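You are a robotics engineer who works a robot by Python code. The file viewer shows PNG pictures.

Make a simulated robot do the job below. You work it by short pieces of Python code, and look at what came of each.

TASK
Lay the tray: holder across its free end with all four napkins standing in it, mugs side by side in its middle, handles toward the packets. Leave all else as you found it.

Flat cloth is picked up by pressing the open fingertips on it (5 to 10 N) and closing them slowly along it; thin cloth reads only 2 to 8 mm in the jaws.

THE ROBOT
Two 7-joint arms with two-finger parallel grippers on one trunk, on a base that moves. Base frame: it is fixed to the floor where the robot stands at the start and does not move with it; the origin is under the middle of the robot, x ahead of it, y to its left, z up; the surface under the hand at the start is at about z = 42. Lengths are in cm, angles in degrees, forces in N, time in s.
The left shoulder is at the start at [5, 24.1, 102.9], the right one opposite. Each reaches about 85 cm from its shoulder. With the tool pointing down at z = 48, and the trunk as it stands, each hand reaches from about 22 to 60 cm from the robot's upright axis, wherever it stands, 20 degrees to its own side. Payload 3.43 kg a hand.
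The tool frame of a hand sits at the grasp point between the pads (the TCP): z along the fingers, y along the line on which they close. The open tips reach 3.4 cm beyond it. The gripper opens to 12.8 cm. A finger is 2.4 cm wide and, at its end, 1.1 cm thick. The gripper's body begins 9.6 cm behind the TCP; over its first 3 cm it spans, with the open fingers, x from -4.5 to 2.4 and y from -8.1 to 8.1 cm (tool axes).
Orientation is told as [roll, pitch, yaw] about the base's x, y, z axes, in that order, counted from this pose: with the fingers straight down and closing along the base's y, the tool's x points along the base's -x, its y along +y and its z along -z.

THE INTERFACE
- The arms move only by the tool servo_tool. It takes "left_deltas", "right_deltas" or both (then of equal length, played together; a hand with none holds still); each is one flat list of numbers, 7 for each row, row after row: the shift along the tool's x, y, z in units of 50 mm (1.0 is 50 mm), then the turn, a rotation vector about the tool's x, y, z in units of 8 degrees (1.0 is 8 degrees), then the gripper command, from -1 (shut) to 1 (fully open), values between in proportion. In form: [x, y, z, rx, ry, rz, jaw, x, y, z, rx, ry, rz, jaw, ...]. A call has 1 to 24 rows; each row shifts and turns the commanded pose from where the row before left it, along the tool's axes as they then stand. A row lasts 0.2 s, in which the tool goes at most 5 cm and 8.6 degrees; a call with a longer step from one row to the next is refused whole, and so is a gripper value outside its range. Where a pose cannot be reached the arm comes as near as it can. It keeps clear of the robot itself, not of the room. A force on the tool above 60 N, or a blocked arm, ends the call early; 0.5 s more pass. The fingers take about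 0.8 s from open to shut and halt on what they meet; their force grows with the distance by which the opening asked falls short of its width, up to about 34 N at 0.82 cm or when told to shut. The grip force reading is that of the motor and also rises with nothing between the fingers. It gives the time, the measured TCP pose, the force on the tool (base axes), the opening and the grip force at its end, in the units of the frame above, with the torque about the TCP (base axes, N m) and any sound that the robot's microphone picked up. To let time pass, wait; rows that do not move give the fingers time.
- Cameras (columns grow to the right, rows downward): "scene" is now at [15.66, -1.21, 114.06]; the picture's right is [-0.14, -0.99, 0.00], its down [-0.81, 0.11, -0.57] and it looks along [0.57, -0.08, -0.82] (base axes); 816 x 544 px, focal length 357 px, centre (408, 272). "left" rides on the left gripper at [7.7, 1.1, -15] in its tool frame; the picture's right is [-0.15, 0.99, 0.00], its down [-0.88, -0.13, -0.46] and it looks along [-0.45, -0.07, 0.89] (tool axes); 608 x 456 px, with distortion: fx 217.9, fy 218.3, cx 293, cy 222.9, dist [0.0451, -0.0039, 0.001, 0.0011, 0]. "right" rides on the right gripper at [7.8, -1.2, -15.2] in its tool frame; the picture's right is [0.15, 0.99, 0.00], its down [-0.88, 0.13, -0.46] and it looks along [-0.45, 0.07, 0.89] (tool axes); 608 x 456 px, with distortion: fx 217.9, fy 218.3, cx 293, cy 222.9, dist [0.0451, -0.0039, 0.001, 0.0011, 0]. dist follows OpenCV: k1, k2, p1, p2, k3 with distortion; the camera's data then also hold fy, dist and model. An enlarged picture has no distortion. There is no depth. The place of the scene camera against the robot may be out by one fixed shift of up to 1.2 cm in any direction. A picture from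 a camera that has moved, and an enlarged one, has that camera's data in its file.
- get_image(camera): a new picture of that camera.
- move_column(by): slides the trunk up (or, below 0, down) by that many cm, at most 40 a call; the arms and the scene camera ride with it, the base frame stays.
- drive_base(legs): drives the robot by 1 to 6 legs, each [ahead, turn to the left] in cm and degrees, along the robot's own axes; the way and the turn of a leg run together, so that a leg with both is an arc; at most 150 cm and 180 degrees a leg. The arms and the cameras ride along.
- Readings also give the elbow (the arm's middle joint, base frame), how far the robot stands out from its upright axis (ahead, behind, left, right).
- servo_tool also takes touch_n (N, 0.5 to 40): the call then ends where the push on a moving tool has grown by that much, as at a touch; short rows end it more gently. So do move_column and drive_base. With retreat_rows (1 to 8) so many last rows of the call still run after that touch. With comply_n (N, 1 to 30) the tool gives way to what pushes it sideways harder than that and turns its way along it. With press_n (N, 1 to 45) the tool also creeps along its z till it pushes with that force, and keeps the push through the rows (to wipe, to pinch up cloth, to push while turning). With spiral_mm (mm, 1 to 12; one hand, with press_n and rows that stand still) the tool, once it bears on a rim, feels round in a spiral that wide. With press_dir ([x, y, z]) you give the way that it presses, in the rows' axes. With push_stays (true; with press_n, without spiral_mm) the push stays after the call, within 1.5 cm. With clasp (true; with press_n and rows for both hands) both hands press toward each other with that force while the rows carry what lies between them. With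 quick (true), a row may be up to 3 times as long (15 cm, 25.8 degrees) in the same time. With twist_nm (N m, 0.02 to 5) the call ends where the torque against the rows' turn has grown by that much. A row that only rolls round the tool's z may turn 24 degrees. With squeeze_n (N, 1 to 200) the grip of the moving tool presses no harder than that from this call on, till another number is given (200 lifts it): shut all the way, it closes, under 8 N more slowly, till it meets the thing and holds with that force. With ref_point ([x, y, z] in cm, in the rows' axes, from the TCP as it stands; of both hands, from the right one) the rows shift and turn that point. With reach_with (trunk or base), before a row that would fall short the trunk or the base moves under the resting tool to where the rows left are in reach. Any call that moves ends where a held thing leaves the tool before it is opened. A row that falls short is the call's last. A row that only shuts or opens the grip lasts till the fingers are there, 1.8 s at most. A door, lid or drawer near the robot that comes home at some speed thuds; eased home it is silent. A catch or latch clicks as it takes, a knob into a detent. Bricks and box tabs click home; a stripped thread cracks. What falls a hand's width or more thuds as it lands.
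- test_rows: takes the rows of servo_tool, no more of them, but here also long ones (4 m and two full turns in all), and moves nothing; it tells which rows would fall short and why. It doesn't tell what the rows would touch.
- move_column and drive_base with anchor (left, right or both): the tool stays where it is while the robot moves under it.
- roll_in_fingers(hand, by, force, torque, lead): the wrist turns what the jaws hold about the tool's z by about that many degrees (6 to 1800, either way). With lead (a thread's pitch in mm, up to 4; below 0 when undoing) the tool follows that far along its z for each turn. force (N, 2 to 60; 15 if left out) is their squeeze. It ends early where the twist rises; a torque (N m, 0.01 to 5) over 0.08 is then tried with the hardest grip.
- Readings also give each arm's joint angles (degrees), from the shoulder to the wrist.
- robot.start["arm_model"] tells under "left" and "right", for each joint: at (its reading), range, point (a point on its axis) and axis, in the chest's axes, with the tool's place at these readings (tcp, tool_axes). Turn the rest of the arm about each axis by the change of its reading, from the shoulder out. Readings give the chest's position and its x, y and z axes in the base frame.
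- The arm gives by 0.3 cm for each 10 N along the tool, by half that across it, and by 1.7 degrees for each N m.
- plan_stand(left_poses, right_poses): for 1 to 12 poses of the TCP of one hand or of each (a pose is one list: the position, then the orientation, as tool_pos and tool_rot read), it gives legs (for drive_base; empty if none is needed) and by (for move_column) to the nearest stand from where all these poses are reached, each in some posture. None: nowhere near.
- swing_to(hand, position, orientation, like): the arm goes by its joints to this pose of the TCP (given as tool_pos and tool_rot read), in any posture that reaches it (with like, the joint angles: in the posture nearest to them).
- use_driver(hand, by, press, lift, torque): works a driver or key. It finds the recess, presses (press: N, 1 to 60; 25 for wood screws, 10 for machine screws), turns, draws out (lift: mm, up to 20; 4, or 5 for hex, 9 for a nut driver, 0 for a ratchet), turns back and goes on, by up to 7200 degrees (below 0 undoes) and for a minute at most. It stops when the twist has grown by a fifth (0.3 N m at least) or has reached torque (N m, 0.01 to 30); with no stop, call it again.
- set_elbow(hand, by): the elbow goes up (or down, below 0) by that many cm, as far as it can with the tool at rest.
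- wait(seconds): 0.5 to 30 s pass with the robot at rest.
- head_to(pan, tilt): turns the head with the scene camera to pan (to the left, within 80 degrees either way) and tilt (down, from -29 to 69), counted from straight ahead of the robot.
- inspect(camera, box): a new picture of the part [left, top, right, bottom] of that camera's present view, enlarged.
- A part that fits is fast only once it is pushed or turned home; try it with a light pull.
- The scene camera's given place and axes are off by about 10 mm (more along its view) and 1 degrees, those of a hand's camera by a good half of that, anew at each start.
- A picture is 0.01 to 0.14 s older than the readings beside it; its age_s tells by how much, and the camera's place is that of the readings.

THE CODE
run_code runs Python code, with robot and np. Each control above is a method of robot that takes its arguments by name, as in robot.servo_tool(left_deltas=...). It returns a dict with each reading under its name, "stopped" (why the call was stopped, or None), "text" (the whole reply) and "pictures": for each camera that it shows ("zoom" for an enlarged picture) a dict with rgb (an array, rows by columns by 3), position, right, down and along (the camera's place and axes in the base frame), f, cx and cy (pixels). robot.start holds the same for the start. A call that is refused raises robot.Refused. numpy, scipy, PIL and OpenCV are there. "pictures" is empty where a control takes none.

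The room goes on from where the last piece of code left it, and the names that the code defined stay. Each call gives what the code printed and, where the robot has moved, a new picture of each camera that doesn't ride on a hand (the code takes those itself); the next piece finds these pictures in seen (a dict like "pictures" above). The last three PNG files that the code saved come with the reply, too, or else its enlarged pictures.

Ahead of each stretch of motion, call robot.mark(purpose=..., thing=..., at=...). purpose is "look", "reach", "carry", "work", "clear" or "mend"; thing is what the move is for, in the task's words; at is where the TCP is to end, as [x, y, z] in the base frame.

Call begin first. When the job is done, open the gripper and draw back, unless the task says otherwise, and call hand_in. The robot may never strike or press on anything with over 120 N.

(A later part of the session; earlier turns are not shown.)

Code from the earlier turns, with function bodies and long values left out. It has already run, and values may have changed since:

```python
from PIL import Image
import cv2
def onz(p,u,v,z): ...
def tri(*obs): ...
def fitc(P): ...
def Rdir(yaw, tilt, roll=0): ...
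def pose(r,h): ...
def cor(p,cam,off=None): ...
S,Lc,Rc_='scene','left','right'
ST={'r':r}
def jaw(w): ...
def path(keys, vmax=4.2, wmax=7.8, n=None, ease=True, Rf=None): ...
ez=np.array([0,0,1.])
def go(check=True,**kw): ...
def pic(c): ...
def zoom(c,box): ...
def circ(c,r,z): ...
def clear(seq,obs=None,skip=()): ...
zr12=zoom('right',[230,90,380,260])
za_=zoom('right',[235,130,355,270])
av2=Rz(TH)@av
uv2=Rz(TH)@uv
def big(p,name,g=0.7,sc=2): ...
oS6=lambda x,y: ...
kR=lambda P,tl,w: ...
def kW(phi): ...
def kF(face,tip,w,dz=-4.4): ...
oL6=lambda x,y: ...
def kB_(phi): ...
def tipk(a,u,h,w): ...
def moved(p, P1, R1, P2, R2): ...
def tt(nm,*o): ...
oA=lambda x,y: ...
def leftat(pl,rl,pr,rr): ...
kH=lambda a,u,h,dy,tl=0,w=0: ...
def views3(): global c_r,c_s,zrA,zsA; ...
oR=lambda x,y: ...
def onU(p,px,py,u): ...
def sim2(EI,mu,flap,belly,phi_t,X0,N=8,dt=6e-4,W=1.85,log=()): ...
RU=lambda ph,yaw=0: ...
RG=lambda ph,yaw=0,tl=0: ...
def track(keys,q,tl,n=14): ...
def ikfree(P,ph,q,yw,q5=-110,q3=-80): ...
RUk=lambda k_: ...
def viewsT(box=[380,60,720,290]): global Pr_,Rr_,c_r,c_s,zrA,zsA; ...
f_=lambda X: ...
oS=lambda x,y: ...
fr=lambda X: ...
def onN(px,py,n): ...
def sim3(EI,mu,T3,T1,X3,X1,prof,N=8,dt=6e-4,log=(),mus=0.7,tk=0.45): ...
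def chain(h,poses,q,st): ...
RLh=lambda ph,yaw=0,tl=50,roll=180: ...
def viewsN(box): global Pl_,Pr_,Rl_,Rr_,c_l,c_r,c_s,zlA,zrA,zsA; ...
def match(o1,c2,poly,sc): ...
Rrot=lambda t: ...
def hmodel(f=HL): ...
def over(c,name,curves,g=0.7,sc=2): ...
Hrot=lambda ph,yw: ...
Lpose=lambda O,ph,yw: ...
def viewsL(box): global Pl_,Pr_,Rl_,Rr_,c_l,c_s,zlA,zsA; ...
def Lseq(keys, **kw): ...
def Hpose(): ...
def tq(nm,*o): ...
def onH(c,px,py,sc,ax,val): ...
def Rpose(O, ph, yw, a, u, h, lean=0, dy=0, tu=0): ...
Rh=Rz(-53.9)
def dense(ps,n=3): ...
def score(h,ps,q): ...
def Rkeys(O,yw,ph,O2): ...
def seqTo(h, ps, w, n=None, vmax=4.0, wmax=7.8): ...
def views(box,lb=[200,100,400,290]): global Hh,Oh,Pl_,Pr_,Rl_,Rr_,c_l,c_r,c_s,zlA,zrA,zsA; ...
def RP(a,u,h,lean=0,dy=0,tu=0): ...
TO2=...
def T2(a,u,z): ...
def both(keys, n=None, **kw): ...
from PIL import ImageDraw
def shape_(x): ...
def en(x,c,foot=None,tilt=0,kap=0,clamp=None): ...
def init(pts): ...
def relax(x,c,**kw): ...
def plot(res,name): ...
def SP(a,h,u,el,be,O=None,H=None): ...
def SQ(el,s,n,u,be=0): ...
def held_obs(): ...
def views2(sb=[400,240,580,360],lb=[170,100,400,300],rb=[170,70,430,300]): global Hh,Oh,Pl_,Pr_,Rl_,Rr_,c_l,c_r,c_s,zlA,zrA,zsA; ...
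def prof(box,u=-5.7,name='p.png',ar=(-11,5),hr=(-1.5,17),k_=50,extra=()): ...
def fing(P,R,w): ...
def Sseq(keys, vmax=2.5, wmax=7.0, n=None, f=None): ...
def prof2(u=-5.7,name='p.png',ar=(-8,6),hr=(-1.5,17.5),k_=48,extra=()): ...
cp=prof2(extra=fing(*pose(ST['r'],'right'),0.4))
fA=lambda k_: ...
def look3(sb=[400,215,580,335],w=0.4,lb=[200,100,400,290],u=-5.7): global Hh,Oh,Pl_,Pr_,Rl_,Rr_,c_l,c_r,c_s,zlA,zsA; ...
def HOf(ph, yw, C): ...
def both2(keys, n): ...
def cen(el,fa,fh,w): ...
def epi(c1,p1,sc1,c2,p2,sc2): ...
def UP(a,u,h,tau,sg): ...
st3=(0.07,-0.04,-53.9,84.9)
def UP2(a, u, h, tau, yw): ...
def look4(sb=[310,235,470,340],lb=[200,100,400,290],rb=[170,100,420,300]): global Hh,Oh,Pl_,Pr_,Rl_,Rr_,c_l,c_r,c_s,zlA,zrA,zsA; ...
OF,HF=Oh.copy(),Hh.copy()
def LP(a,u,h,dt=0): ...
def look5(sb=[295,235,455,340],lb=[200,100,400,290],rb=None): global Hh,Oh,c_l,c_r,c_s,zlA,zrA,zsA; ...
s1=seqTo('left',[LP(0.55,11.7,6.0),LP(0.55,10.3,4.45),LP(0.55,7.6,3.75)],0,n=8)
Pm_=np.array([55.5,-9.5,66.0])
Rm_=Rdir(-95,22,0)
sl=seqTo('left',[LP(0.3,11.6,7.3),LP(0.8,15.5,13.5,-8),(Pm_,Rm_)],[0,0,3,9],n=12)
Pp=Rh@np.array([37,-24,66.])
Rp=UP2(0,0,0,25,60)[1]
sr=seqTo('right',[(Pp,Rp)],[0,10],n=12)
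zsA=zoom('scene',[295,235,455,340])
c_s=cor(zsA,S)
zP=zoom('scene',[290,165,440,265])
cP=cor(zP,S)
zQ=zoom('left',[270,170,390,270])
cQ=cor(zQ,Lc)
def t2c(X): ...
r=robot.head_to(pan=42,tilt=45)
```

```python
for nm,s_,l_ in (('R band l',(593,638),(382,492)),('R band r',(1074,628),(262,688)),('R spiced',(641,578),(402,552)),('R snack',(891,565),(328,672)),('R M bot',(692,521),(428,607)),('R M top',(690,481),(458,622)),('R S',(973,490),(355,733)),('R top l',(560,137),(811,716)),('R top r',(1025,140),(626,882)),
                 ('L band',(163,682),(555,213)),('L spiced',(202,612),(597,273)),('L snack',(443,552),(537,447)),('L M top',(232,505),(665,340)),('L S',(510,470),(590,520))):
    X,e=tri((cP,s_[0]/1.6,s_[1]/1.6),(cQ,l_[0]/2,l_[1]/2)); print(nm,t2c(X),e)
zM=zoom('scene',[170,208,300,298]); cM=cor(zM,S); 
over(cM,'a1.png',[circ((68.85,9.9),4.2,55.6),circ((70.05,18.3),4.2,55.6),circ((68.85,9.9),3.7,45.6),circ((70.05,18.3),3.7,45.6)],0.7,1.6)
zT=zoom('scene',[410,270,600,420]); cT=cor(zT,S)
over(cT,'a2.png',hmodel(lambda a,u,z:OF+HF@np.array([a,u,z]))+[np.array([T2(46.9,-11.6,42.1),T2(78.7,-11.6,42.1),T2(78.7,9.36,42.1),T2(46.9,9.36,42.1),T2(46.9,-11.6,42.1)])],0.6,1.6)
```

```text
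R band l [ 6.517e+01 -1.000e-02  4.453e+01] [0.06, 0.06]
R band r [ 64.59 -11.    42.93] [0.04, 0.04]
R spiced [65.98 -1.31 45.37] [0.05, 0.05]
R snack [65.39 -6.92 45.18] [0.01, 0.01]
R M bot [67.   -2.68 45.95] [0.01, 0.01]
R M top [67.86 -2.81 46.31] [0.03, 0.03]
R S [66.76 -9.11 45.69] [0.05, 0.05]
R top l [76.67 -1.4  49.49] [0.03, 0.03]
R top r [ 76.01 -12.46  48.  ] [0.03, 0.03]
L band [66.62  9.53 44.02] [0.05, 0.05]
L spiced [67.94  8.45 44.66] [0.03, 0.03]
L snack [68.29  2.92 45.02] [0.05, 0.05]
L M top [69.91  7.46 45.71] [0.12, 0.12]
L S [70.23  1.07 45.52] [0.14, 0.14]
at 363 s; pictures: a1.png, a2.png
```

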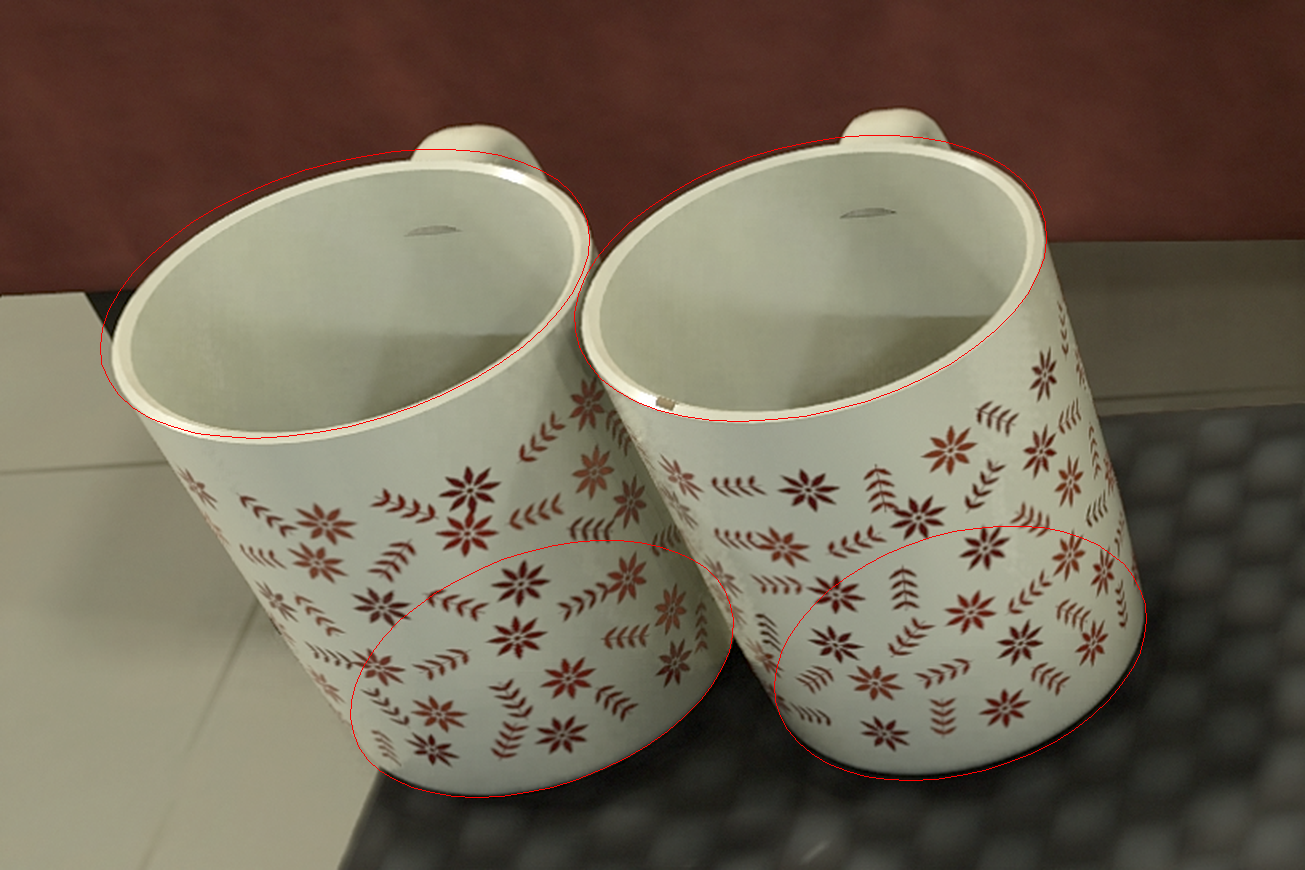

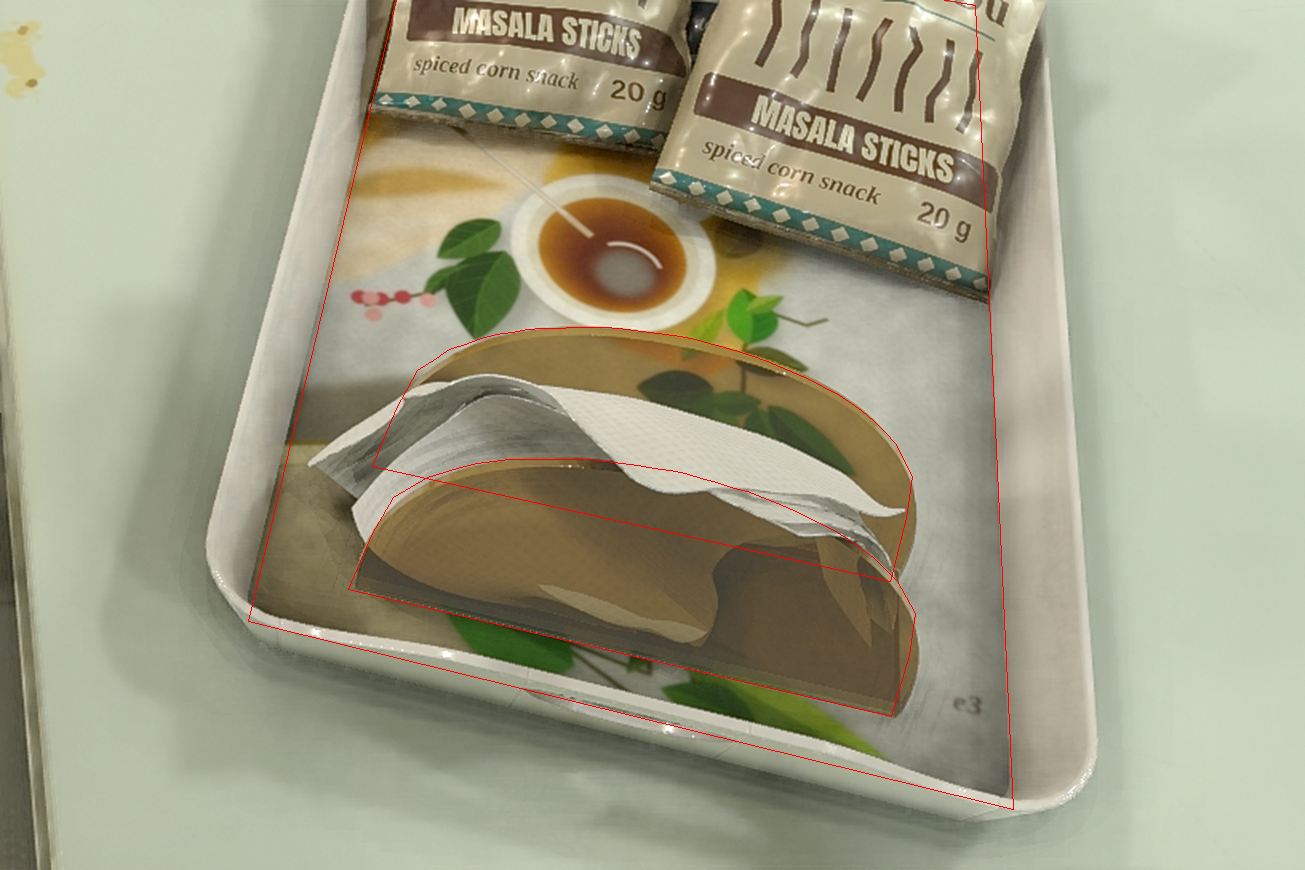

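```python
pR=pic('right'); big(pR,'a1.png',0.7,2)
c0=cp; print(type(c0),c0['rgb'].shape)
def projc(c,X): V=np.array(X)-np.array(c['position']); z=V@c['along']; return np.array([c['cx']+c['f']*(V@c['right'])/z,c['cy']+c['f']*(V@c['down'])/z]).round(0),z
for nm,v in list(globals().items()):
    if isinstance(v,dict) and 'rgb' in v and 'position' in v:
        try:
            p,z=projc(v,[74,9.5,51]); d=np.array([74,9.5,51])-np.array(v['position'])
            if z>0 and 0<p[0]<v['rgb'].shape[1] and 0<p[1]<v['rgb'].shape[0]: print(nm,p,round(v['f']/z,1),'px/cm, view dir',(d/np.linalg.norm(d)).round(2))
        except Exception as e: pass
```

```text
<class 'dict'> (454, 608, 3)
l0 [297. 315.] 4.5 px/cm, view dir [ 0.76 -0.1  -0.64]
r0 [384. 341.] 4.7 px/cm, view dir [ 0.72  0.45 -0.53]
zh [ 92. 194.] 28.9 px/cm, view dir [ 0.67  0.12 -0.73]
l1 [297. 340.] 5.1 px/cm, view dir [ 0.82 -0.1  -0.57]
r1 [395. 370.] 5.3 px/cm, view dir [ 0.76  0.48 -0.45]
z4 [334. 138.] 20.5 px/cm, view dir [ 0.71  0.13 -0.69]
c4 [338. 123.] 20.7 px/cm, view dir [ 0.72  0.13 -0.69]
c3 [ 58. 155.] 25.9 px/cm, view dir [ 0.68  0.13 -0.72]
c1 [315. 207.] 19.4 px/cm, view dir [ 0.68  0.13 -0.72]
r2 [219. 157.] 7.7 px/cm, view dir [ 0.51  0.21 -0.84]
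zr6 [ 88. 110.] 23.5 px/cm, view dir [ 0.51  0.21 -0.84]
zr7 [428. 127.] 21.4 px/cm, view dir [ 0.51  0.21 -0.84]
zs6 [  2. 118.] 29.1 px/cm, view dir [ 0.75  0.14 -0.65]
zr9 [ 42. 136.] 27.5 px/cm, view dir [ 0.42  0.33 -0.84]
s3 [318. 190.] 4.8 px/cm, view dir [ 0.75  0.14 -0.65]
r4 [375. 161.] 5.8 px/cm, view dir [ 0.61  0.78 -0.14]
s4 [312. 166.] 5.2 px/cm, view dir [ 0.78  0.14 -0.6 ]
zr12 [493. 187.] 15.8 px/cm, view dir [ 0.61  0.78 -0.14]
za_ [591. 127.] 21.6 px/cm, view dir [ 0.63  0.77 -0.1 ]
sF [318. 189.] 4.8 px/cm, view dir [ 0.75  0.14 -0.65]
p0 [329. 229.] 4.3 px/cm, view dir [ 0.67  0.12 -0.73]
cp [189.  97.] 5.0 px/cm, view dir [ 0.67  0.73 -0.11]
pS [264. 241.] 5.0 px/cm, view dir [ 0.77  0.22 -0.6 ]
zM [582. 201.] 29.9 px/cm, view dir [ 0.77  0.22 -0.6 ]
cM [581. 180.] 30.3 px/cm, view dir [ 0.78  0.23 -0.59]
c0 [189.  97.] 5.0 px/cm, view dir [ 0.67  0.73 -0.11]
at 363 s; pictures: a1.png
```

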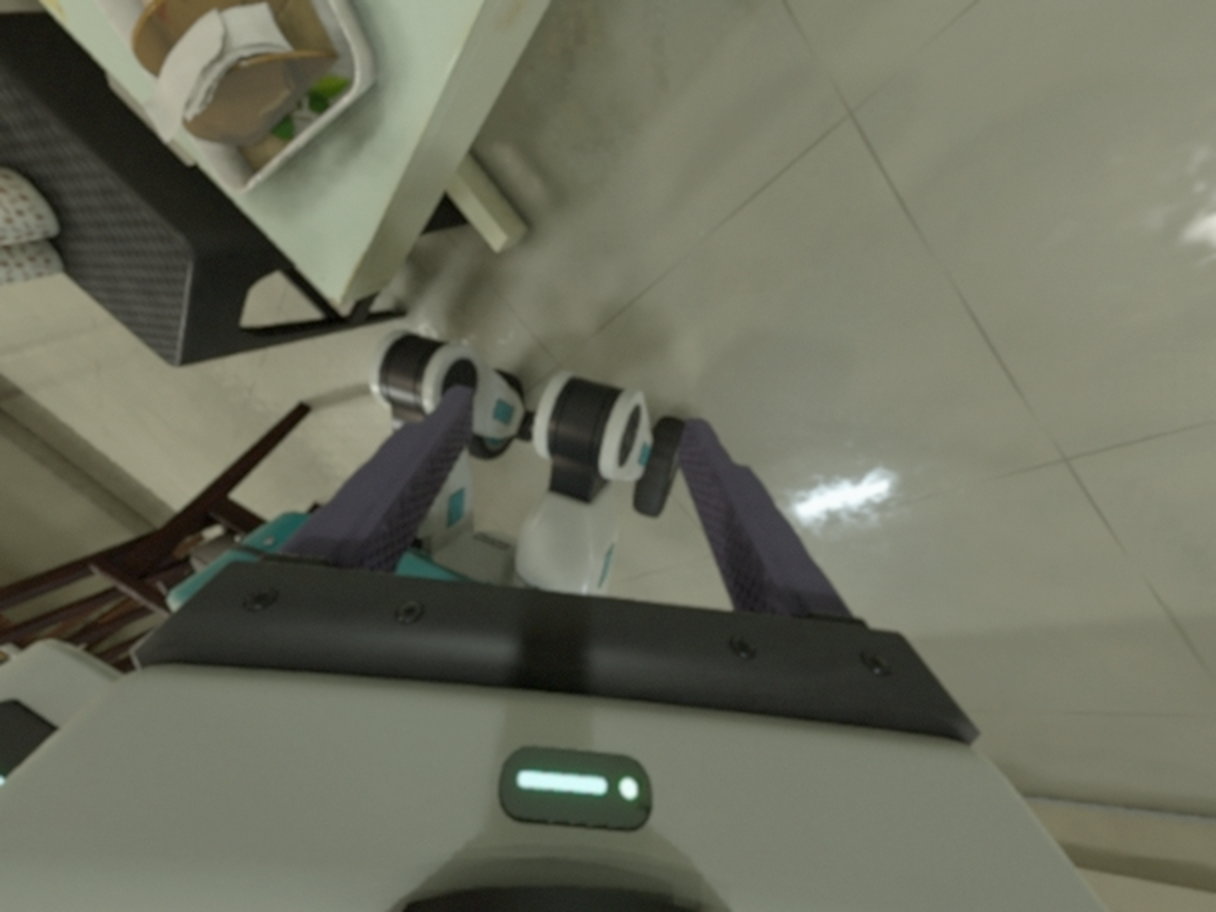

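```python
def rect(c,O,e1,e2,r1_,r2_,k_=60):
    A,Hg=np.meshgrid(np.arange(r1_[0],r1_[1],1/k_),np.arange(r2_[1],r2_[0],-1/k_))
    V=np.array(O)+A[...,None]*e1+Hg[...,None]*e2-np.array(c['position']); zz=V@c['along']
    x=c['cx']+c['f']*(V@c['right'])/zz-0.5; y=c['cy']+c['f']*(V@c['down'])/zz-0.5
    im=Image.fromarray(cv2.remap((255*(c['rgb']/255)**0.8).astype(np.uint8),x.astype(np.float32),y.astype(np.float32),cv2.INTER_CUBIC)); d=ImageDraw.Draw(im)
    F=lambda a,h:((a-r1_[0])*k_,(r2_[1]-h)*k_)
    for a in range(int(r1_[0]),int(r1_[1])+1):
        for h in range(int(r2_[0]),int(r2_[1])+1): d.ellipse([F(a,h)[0]-1,F(a,h)[1]-1,F(a,h)[0]+1,F(a,h)[1]+1],fill='blue')
        d.text(F(a,r2_[0]+0.3),str(a),fill='red')
    for h in range(int(r2_[0]),int(r2_[1])): d.text(F(r1_[0]+0.1,h+0.1),str(h),fill='red')
    return im
eh=np.array([np.cos(np.radians(-4)),np.sin(np.radians(-4)),0])
ims=[rect(cor(c,Rc_),[68.85,9.9,45.6],eh,ez,(-6,9),(-1.5,11.5),42) for c in (zr12,za_)]
im=Image.new('RGB',(1260,546)); im.paste(ims[0],(0,0)); im.paste(ims[1],(630,0)); im.save('a1.png')
```

```text
at 363 s; pictures: a1.png
```

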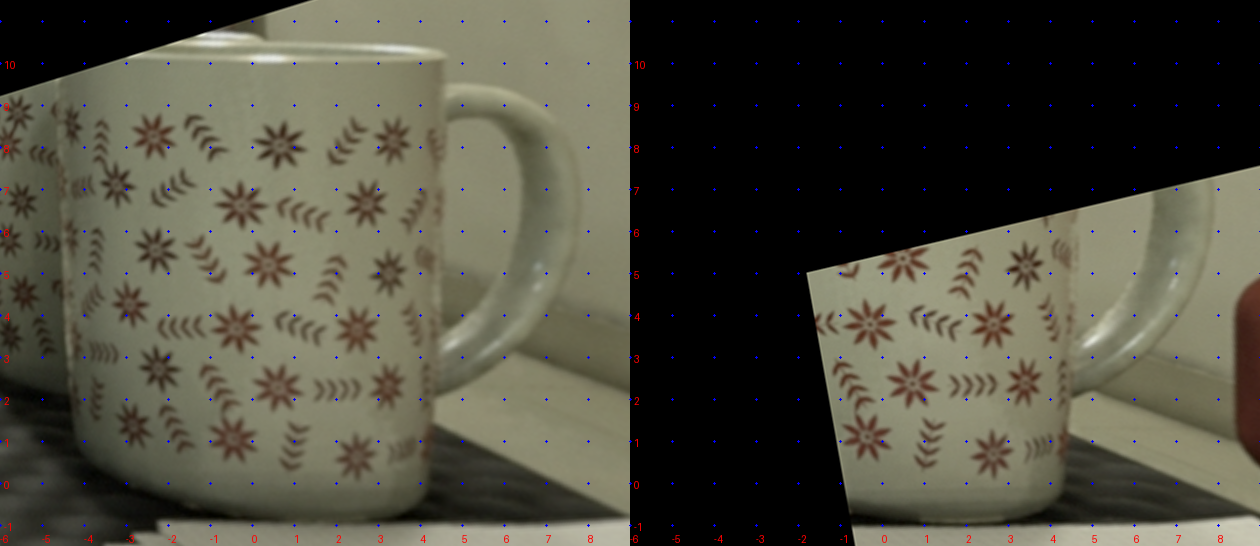

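```python
M1=np.array([68.85,9.9]); M2=np.array([70.0,18.25])
Pa=np.r_[M1,63.0]; Ra=Rdir(-58,0,0)
seq=seqTo('left',[(np.array([64.5,3.5,66]),Rdir(-70,6,0)),(Pa,Ra)],[9.06,9.4,9.6],vmax=4.0)
print(len(seq),clear(seq))
robot.mark(purpose='reach',thing='mugs',at=np.r_[M1,55.3].tolist())
r=go(left=seq)
zl_=zoom('left',[190,90,400,290]); cl_=cor(zl_,Lc)
def hnd(M,ang,z=45.6):
    e=np.array([np.cos(np.radians(ang)),np.sin(np.radians(ang)),0]); return np.array([np.r_[M,z]+r_*e+h_*ez for r_,h_ in ((0,10),(4.15,10),(4.2,9.3),(5.3,9.4),(6.5,8.8),(7.2,7.3),(7.3,6.3))])
over(cl_,'a1.png',[circ(M1,4.15,55.55),circ(M2,4.15,55.55),hnd(M1,-4),hnd(M2,-4)],0.7,2)
```

```text
8 {'packets': (25.3, 'tip+1', 0), 'rim': (20.5, 'tip-1', 0), 'table': (21.19, 'tip-1', 0), 'stool': (14.0, 'tip+1', 7), 'holder': (21.29, 'tip-1', 0), 'mugs': (4.04, 'tip-1', 7)}
t 365.2 stopped None chest [-0.04, 0.02, 84.75] base [0.02, -0.37, -53.9]
left [68.68, 9.8, 63.04] [-0.2, 0.0, -58.0] F [-0.1, 0.5, 0.7] T [0.01, 0.02, 0.03] open 9.54 grip 0.0 q [28.3, 103.6, -38.3, 89.2, 102.3, -81.0, -13.4]
["left joints allow a turn about the tool's z of: [160.0, -190.0]"]
at 365 s; pictures: scene, a1.png
```

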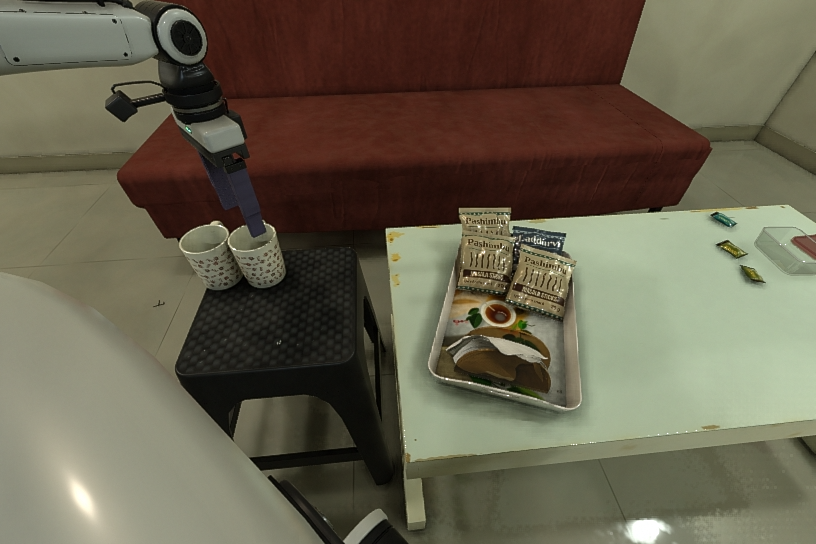

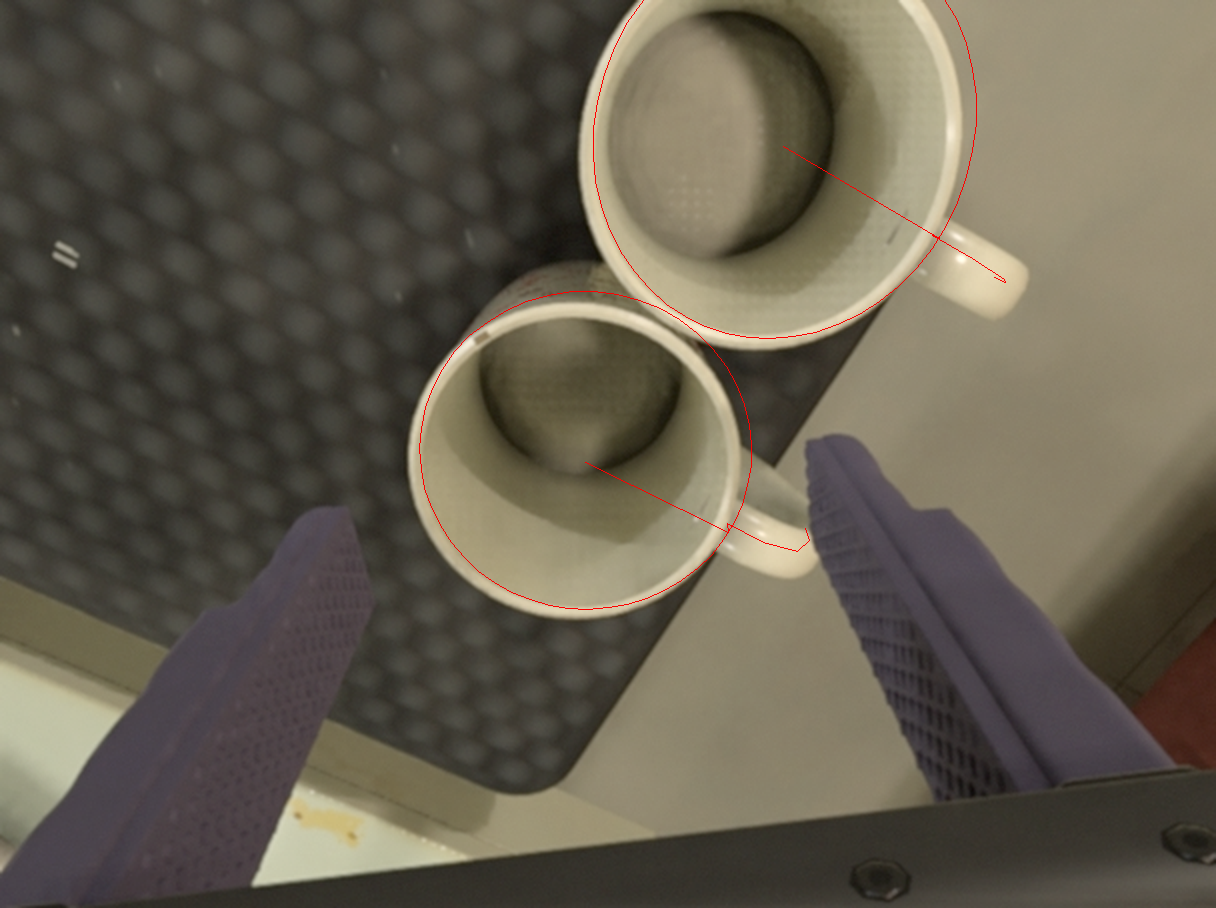

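```python
def edgefit(c,M,z,r0=4.15,angs=range(0,360,10)):
    g=cv2.GaussianBlur(c['rgb'].astype(np.float32).mean(2),(0,0),0.8); pts=[]
    for an in angs:
        e=np.array([np.cos(np.radians(an)),np.sin(np.radians(an)),0]); rs=np.arange(r0-0.7,r0+0.7,0.02); X=np.r_[M,z]+rs[:,None]*e
        V=X-np.array(c['position']); zz=V@c['along']; x=c['cx']+c['f']*(V@c['right'])/zz-0.5; y=c['cy']+c['f']*(V@c['down'])/zz-0.5
        if x.min()<1 or y.min()<1 or x.max()>g.shape[1]-2 or y.max()>g.shape[0]-2: continue
        v=cv2.remap(g,x.astype(np.float32)[None],y.astype(np.float32)[None],cv2.INTER_LINEAR)[0]; d=v[4:]-v[:-4]; i=d.argmin()
        if d[i]<-14: pts.append(X[i+2])
    pts=np.array(pts)
    for it in range(3):
        cc,rr,sd=fitc(pts); ok=np.abs(np.linalg.norm(pts[:,:2]-cc,axis=1)-rr)<max(0.06,1.5*sd); pts=pts[ok]
    return fitc(pts),len(pts)
for z in (55.3,55.55):
    print(z,edgefit(cl_,M1+[0,-0.3],z),edgefit(cl_,M2+[0,-0.3],z))
    print('  scene',edgefit(cM,M1,z),edgefit(cM,M2,z))
(m1,r1,_),_n=edgefit(cl_,M1+[0,-0.3],55.5); (m2,r2,_),_n=edgefit(cl_,M2+[0,-0.3],55.5)
for M,ps in ((m1,(((717,553),(738,500),54.8),((765,575),(790,522),54.7))),(m2,(((918,277),(950,218),54.8),((985,320),(1022,263),54.2)))):
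    for p,q,z in ps:
        A=onz(cl_,p[0]/2,p[1]/2,z)[:2]-M;B=onz(cl_,q[0]/2,q[1]/2,z)[:2]-M; C=(A+B)/2; print(np.degrees(np.arctan2(C[1],C[0])).round(1),np.linalg.norm(C).round(2),np.linalg.norm(A-B).round(2))
```

```text
55.3 ((array([68.72,  9.47]), np.float64(4.21), np.float64(0.01)), 35) ((array([69.87, 17.92]), np.float64(4.2), np.float64(0.01)), 24)
  scene ((array([69.09,  9.97]), np.float64(4.14), np.float64(0.01)), 32) ((array([70.18, 18.32]), np.float64(4.14), np.float64(0.01)), 34)
55.55 ((array([68.69,  9.55]), np.float64(4.17), np.float64(0.01)), 35) ((array([69.83, 17.91]), np.float64(4.16), np.float64(0.01)), 24)
  scene ((array([68.76,  9.86]), np.float64(4.12), np.float64(0.01)), 33) ((array([69.84, 18.16]), np.float64(4.12), np.float64(0.01)), 34)
-0.6 4.41 1.6
-1.2 5.97 1.66
-2.2 4.56 1.43
-3.2 6.89 1.51
at 365 s; pictures: none, as the robot has not moved
```

```python
M1=np.array([68.72,9.65]); M2=np.array([69.85,18.0]); Y1=-56
Pg=np.r_[M1,55.3]; Rg=Rdir(Y1,0,0)
seq=seqTo('left',[(np.r_[M1,60.3],Rg),(Pg,Rg)],9.6,n=6)+[(Pg,Rg,-1.0)]
robot.mark(purpose='reach',thing='mugs',at=Pg.tolist())
r=go(left=seq,squeeze_n=28)
zl_=zoom('left',[170,70,430,290]); cl_=cor(zl_,Lc)
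over(cl_,'a1.png',[circ(M1,4.15,55.6),circ(M2,4.15,55.6),hnd(M1,-1),hnd(M2,-3)],0.7,2)
```

```text
t 367.8 stopped None chest [-0.04, 0.02, 84.75] base [0.02, -0.37, -53.9]
left [68.68, 9.68, 55.24] [-0.1, 0.1, -56.1] F [-0.1, 0.4, 1.0] T [0.02, -0.04, 0.03] open 7.93 grip 26.8 q [24.9, 98.6, -44.9, 87.8, 99.1, -70.8, -10.9]
["left joints allow a turn about the tool's z of: [160.0, -180.0]"]
at 368 s; pictures: scene, a1.png
```

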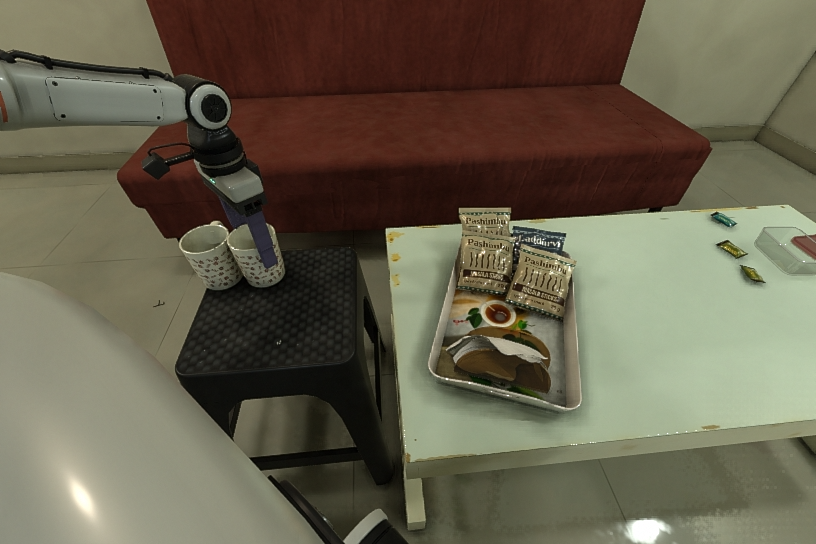

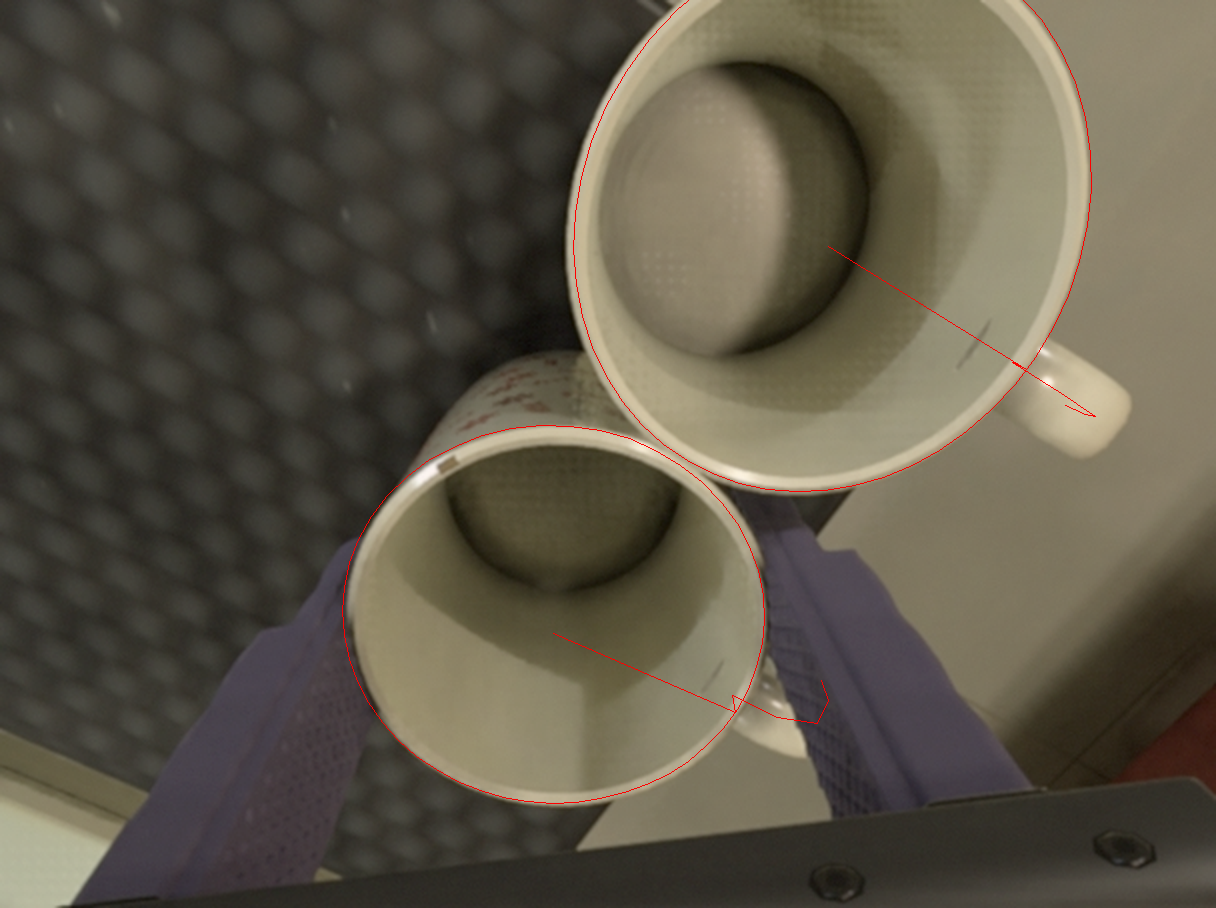

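```python
YA=np.degrees(np.arctan2(av2[1],av2[0])); YF1=Y1+(YA+1.0); AM1,UM1=59.3,-5.65
P0,_=pose(ST['r'],'left'); print(t2c(P0),YF1)
keys=[list(P0)+[Y1,0,0,0],list(P0-0.7*uv2+[0,0,2.3])+[Y1,0,0,0],list(T2(58.5,37,60.8))+[Y1-4,0,0,0],list(T2(59.3,8,61))+[YF1+2,0,0,0],list(T2(AM1,UM1+1.2,59))+[YF1,0,0,0],list(T2(AM1,UM1,55.5))+[YF1,0,0,0],list(T2(AM1,UM1,52.7))+[YF1,0,0,0]]
seq=path(keys,vmax=4.0,n=21); print([round(float(np.linalg.norm(seq[i+1][0]-seq[i][0])),1) for i in range(len(seq)-1)]); print(clear([(P,R,jaw(8)) for P,R,j in seq],skip=('mugs',)))
robot.mark(purpose='carry',thing='mugs',at=T2(AM1,UM1,51.8).round(1).tolist())
r=go(left=seq)
zT=zoom('scene',[420,230,620,380]); cT=cor(zT,S); big(zT,'a1.png',0.6,1.6)
zl_=zoom('left',[170,70,430,290]); cl_=cor(zl_,Lc); big(zl_,'a2.png',0.7,2)
```

```text
[57.95 46.07 55.24] -81.45549345459023
[2.6, 3.1, 3.1, 3.1, 3.1, 3.1, 3.1, 3.1, 3.1, 3.1, 3.1, 3.1, 3.1, 3.1, 3.1, 3.1, 3.1, 3.0, 2.3, 1.1]
{'packets': (4.47, 'tip+1', 20), 'rim': (5.21, 'tip-1', 20), 'table': (7.3, 'tip+1', 20), 'stool': (7.74, 'tip+1', 0), 'holder': (1.63, 'tip-1', 20)}
t 372.4 stopped None chest [-0.03, 0.01, 84.8] base [0.02, -0.37, -53.9]
left [47.06, -37.41, 52.69] [0.1, 0.0, -81.1] F [0.0, 0.7, -2.5] T [0.01, -0.02, 0.01] open 7.89 grip 27.0 q [68.8, 19.5, -66.1, 62.2, 64.6, -94.4, 10.3]
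["left joints allow a turn about the tool's z of: [180.0, -170.0]"]
at 372 s; pictures: scene, a1.png, a2.png
```

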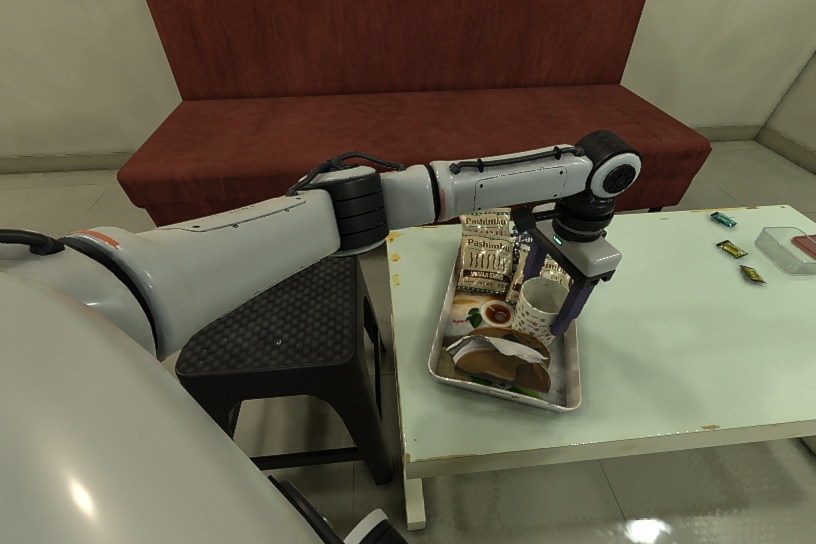

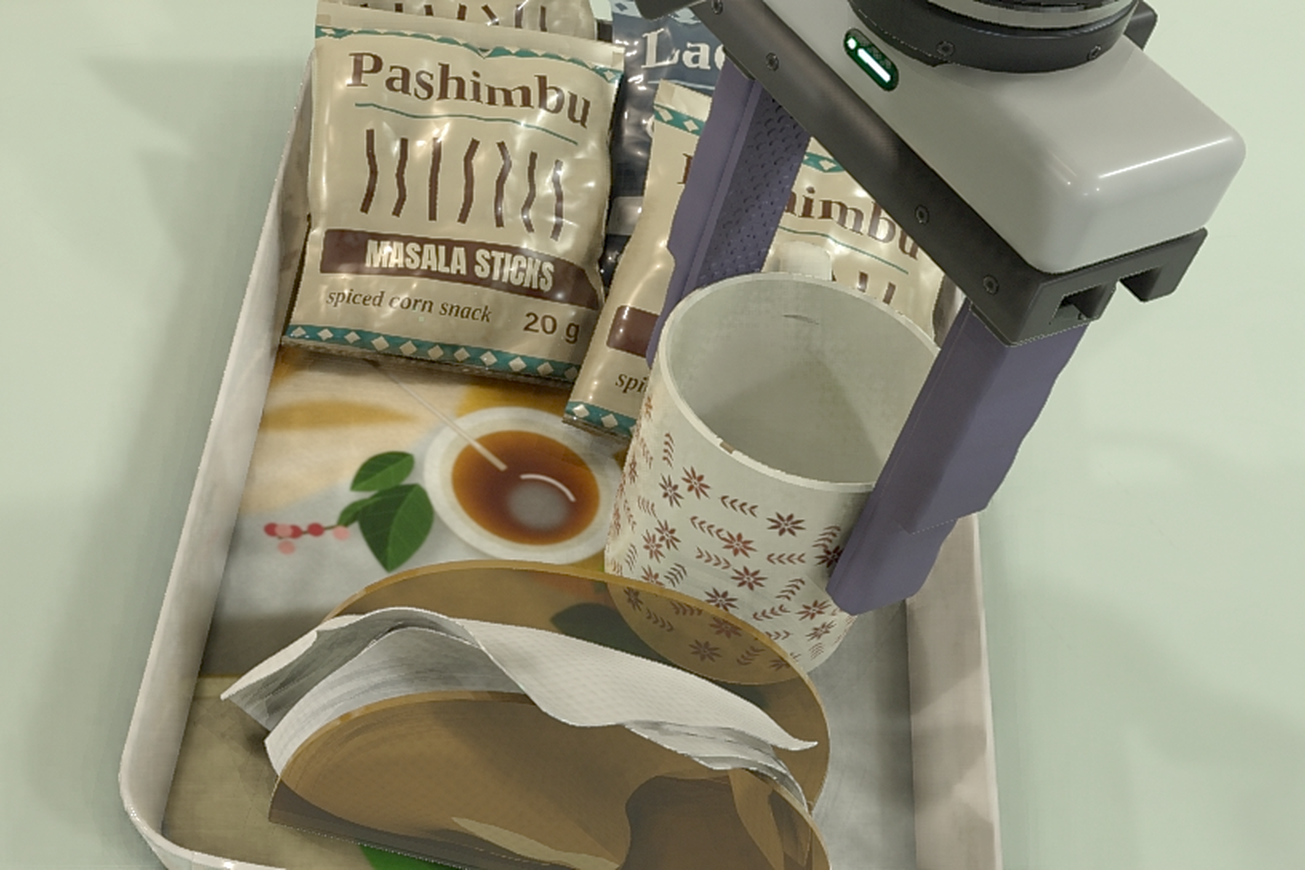

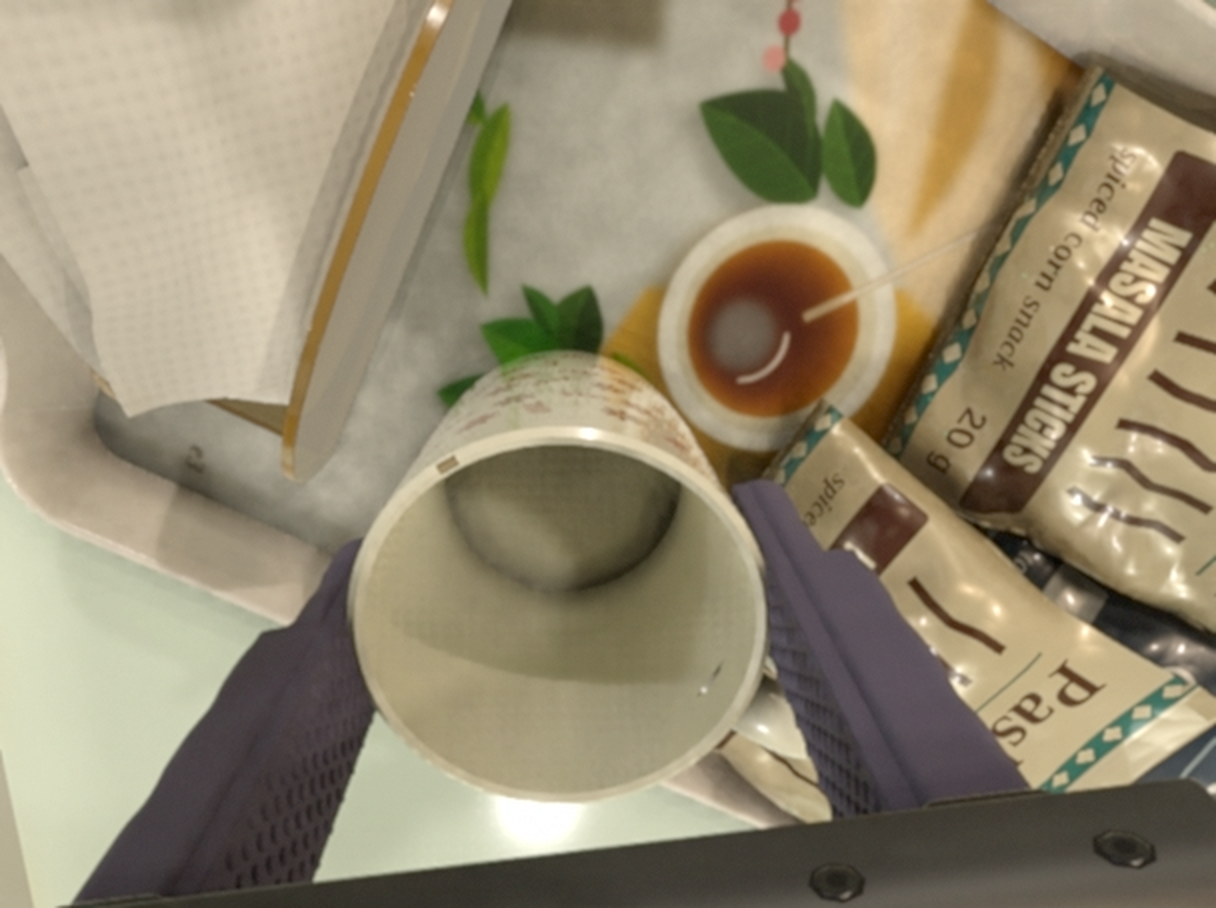

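```python
Rf1=Rdir(YF1,0,0)
r=go(left=[(T2(AM1,UM1,z),Rf1,-1.0) for z in (52.35,52.05,51.8,51.55,51.35)],touch_n=3)
P,R=pose(ST['r'],'left'); print(t2c(P))
if 51.4<P[2]<52.15 and r['stopped']:
    Y2=-3+45-90; Pa=np.r_[M2,63.0]
    robot.mark(purpose='clear',thing='mugs',at=(P+[0,0,6]).round(1).tolist())
    r=go(left=[(P,R,jaw(9.2)),(P,R,jaw(9.2))],squeeze_n=200)
    if r['left_opening']>8.8:
        keys=[list(P)+[YF1,0,0,9.2],list(P+[0,0,4.6])+[YF1,0,0,9.2],list(T2(59.3,2,61))+[YF1+4,0,0,9.4],list(T2(57,35,64))+[Y2-7,0,0,9.7],list(Pa)+[Y2,0,0,9.7]]
        seq=path(keys,vmax=4.4); print(len(seq),clear(seq))
        robot.mark(purpose='reach',thing='mugs',at=np.r_[M2,55.3].tolist())
        r=go(left=seq)
        zT=zoom('scene',[420,230,620,380]); cT=cor(zT,S); big(zT,'a1.png',0.6,1.6)
        zl_=zoom('left',[190,90,400,290]); cl_=cor(zl_,Lc); over(cl_,'a2.png',[circ(M2,4.15,55.6),hnd(M2,-3)],0.7,2)
```

```text
t 374.1 stopped stopped in row 5 (left hand): the force on the tool changed by as much as was asked; the commanded pose now lies on the row's line, as far along as the tool got chest [-0.03, 0.01, 84.79] base [0.02, -0.37, -53.9]
left [46.89, -37.12, 51.63] [0.1, 0.0, -81.6] F [0.0, -0.8, -1.8] T [0.02, 0.0, 0.0] open 7.89 grip 27.1 q [67.5, 19.9, -66.3, 63.0, 64.1, -93.5, 10.2]
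["left joints allow a turn about the tool's z of: [180.0, -170.0]", "stopped in row 5 (left hand): the force on the tool changed by as much as was asked; the commanded pose now lies on the row's line, as far along as the tool got"]
[59.3  -5.54 51.63]
t 375.0 stopped None chest [-0.04, 0.02, 84.8] base [0.02, -0.37, -53.9]
left [46.89, -37.12, 51.64] [0.1, 0.0, -81.6] F [-1.0, 0.2, -0.2] T [-0.02, 0.02, 0.02] open 9.24 grip 0.2 q [67.5, 19.8, -66.3, 62.9, 64.1, -93.5, 10.2]
["left joints allow a turn about the tool's z of: [180.0, -170.0]"]
17 {'packets': (5.04, 'tip+1', 0), 'rim': (5.96, 'tip-1', 0), 'table': (8.38, 'tip-1', 0), 'stool': (14.0, 'tip-1', 16), 'holder': (2.05, 'tip-1', 0), 'mugs': (4.0, 'tip-1', 16)}
t 378.9 stopped None chest [0.02, 0.05, 84.64] base [0.02, -0.37, -53.9]
left [69.81, 18.12, 62.88] [-0.1, 0.2, -48.3] F [-0.5, -0.6, 0.7] T [0.02, -0.02, 0.0] open 9.62 grip 0.0 q [57.9, 106.4, -65.5, 83.5, 99.4, -84.7, -15.8]
["left joints allow a turn about the tool's z of: [150.0, -190.0]"]
at 379 s; pictures: scene, a1.png, a2.png
```

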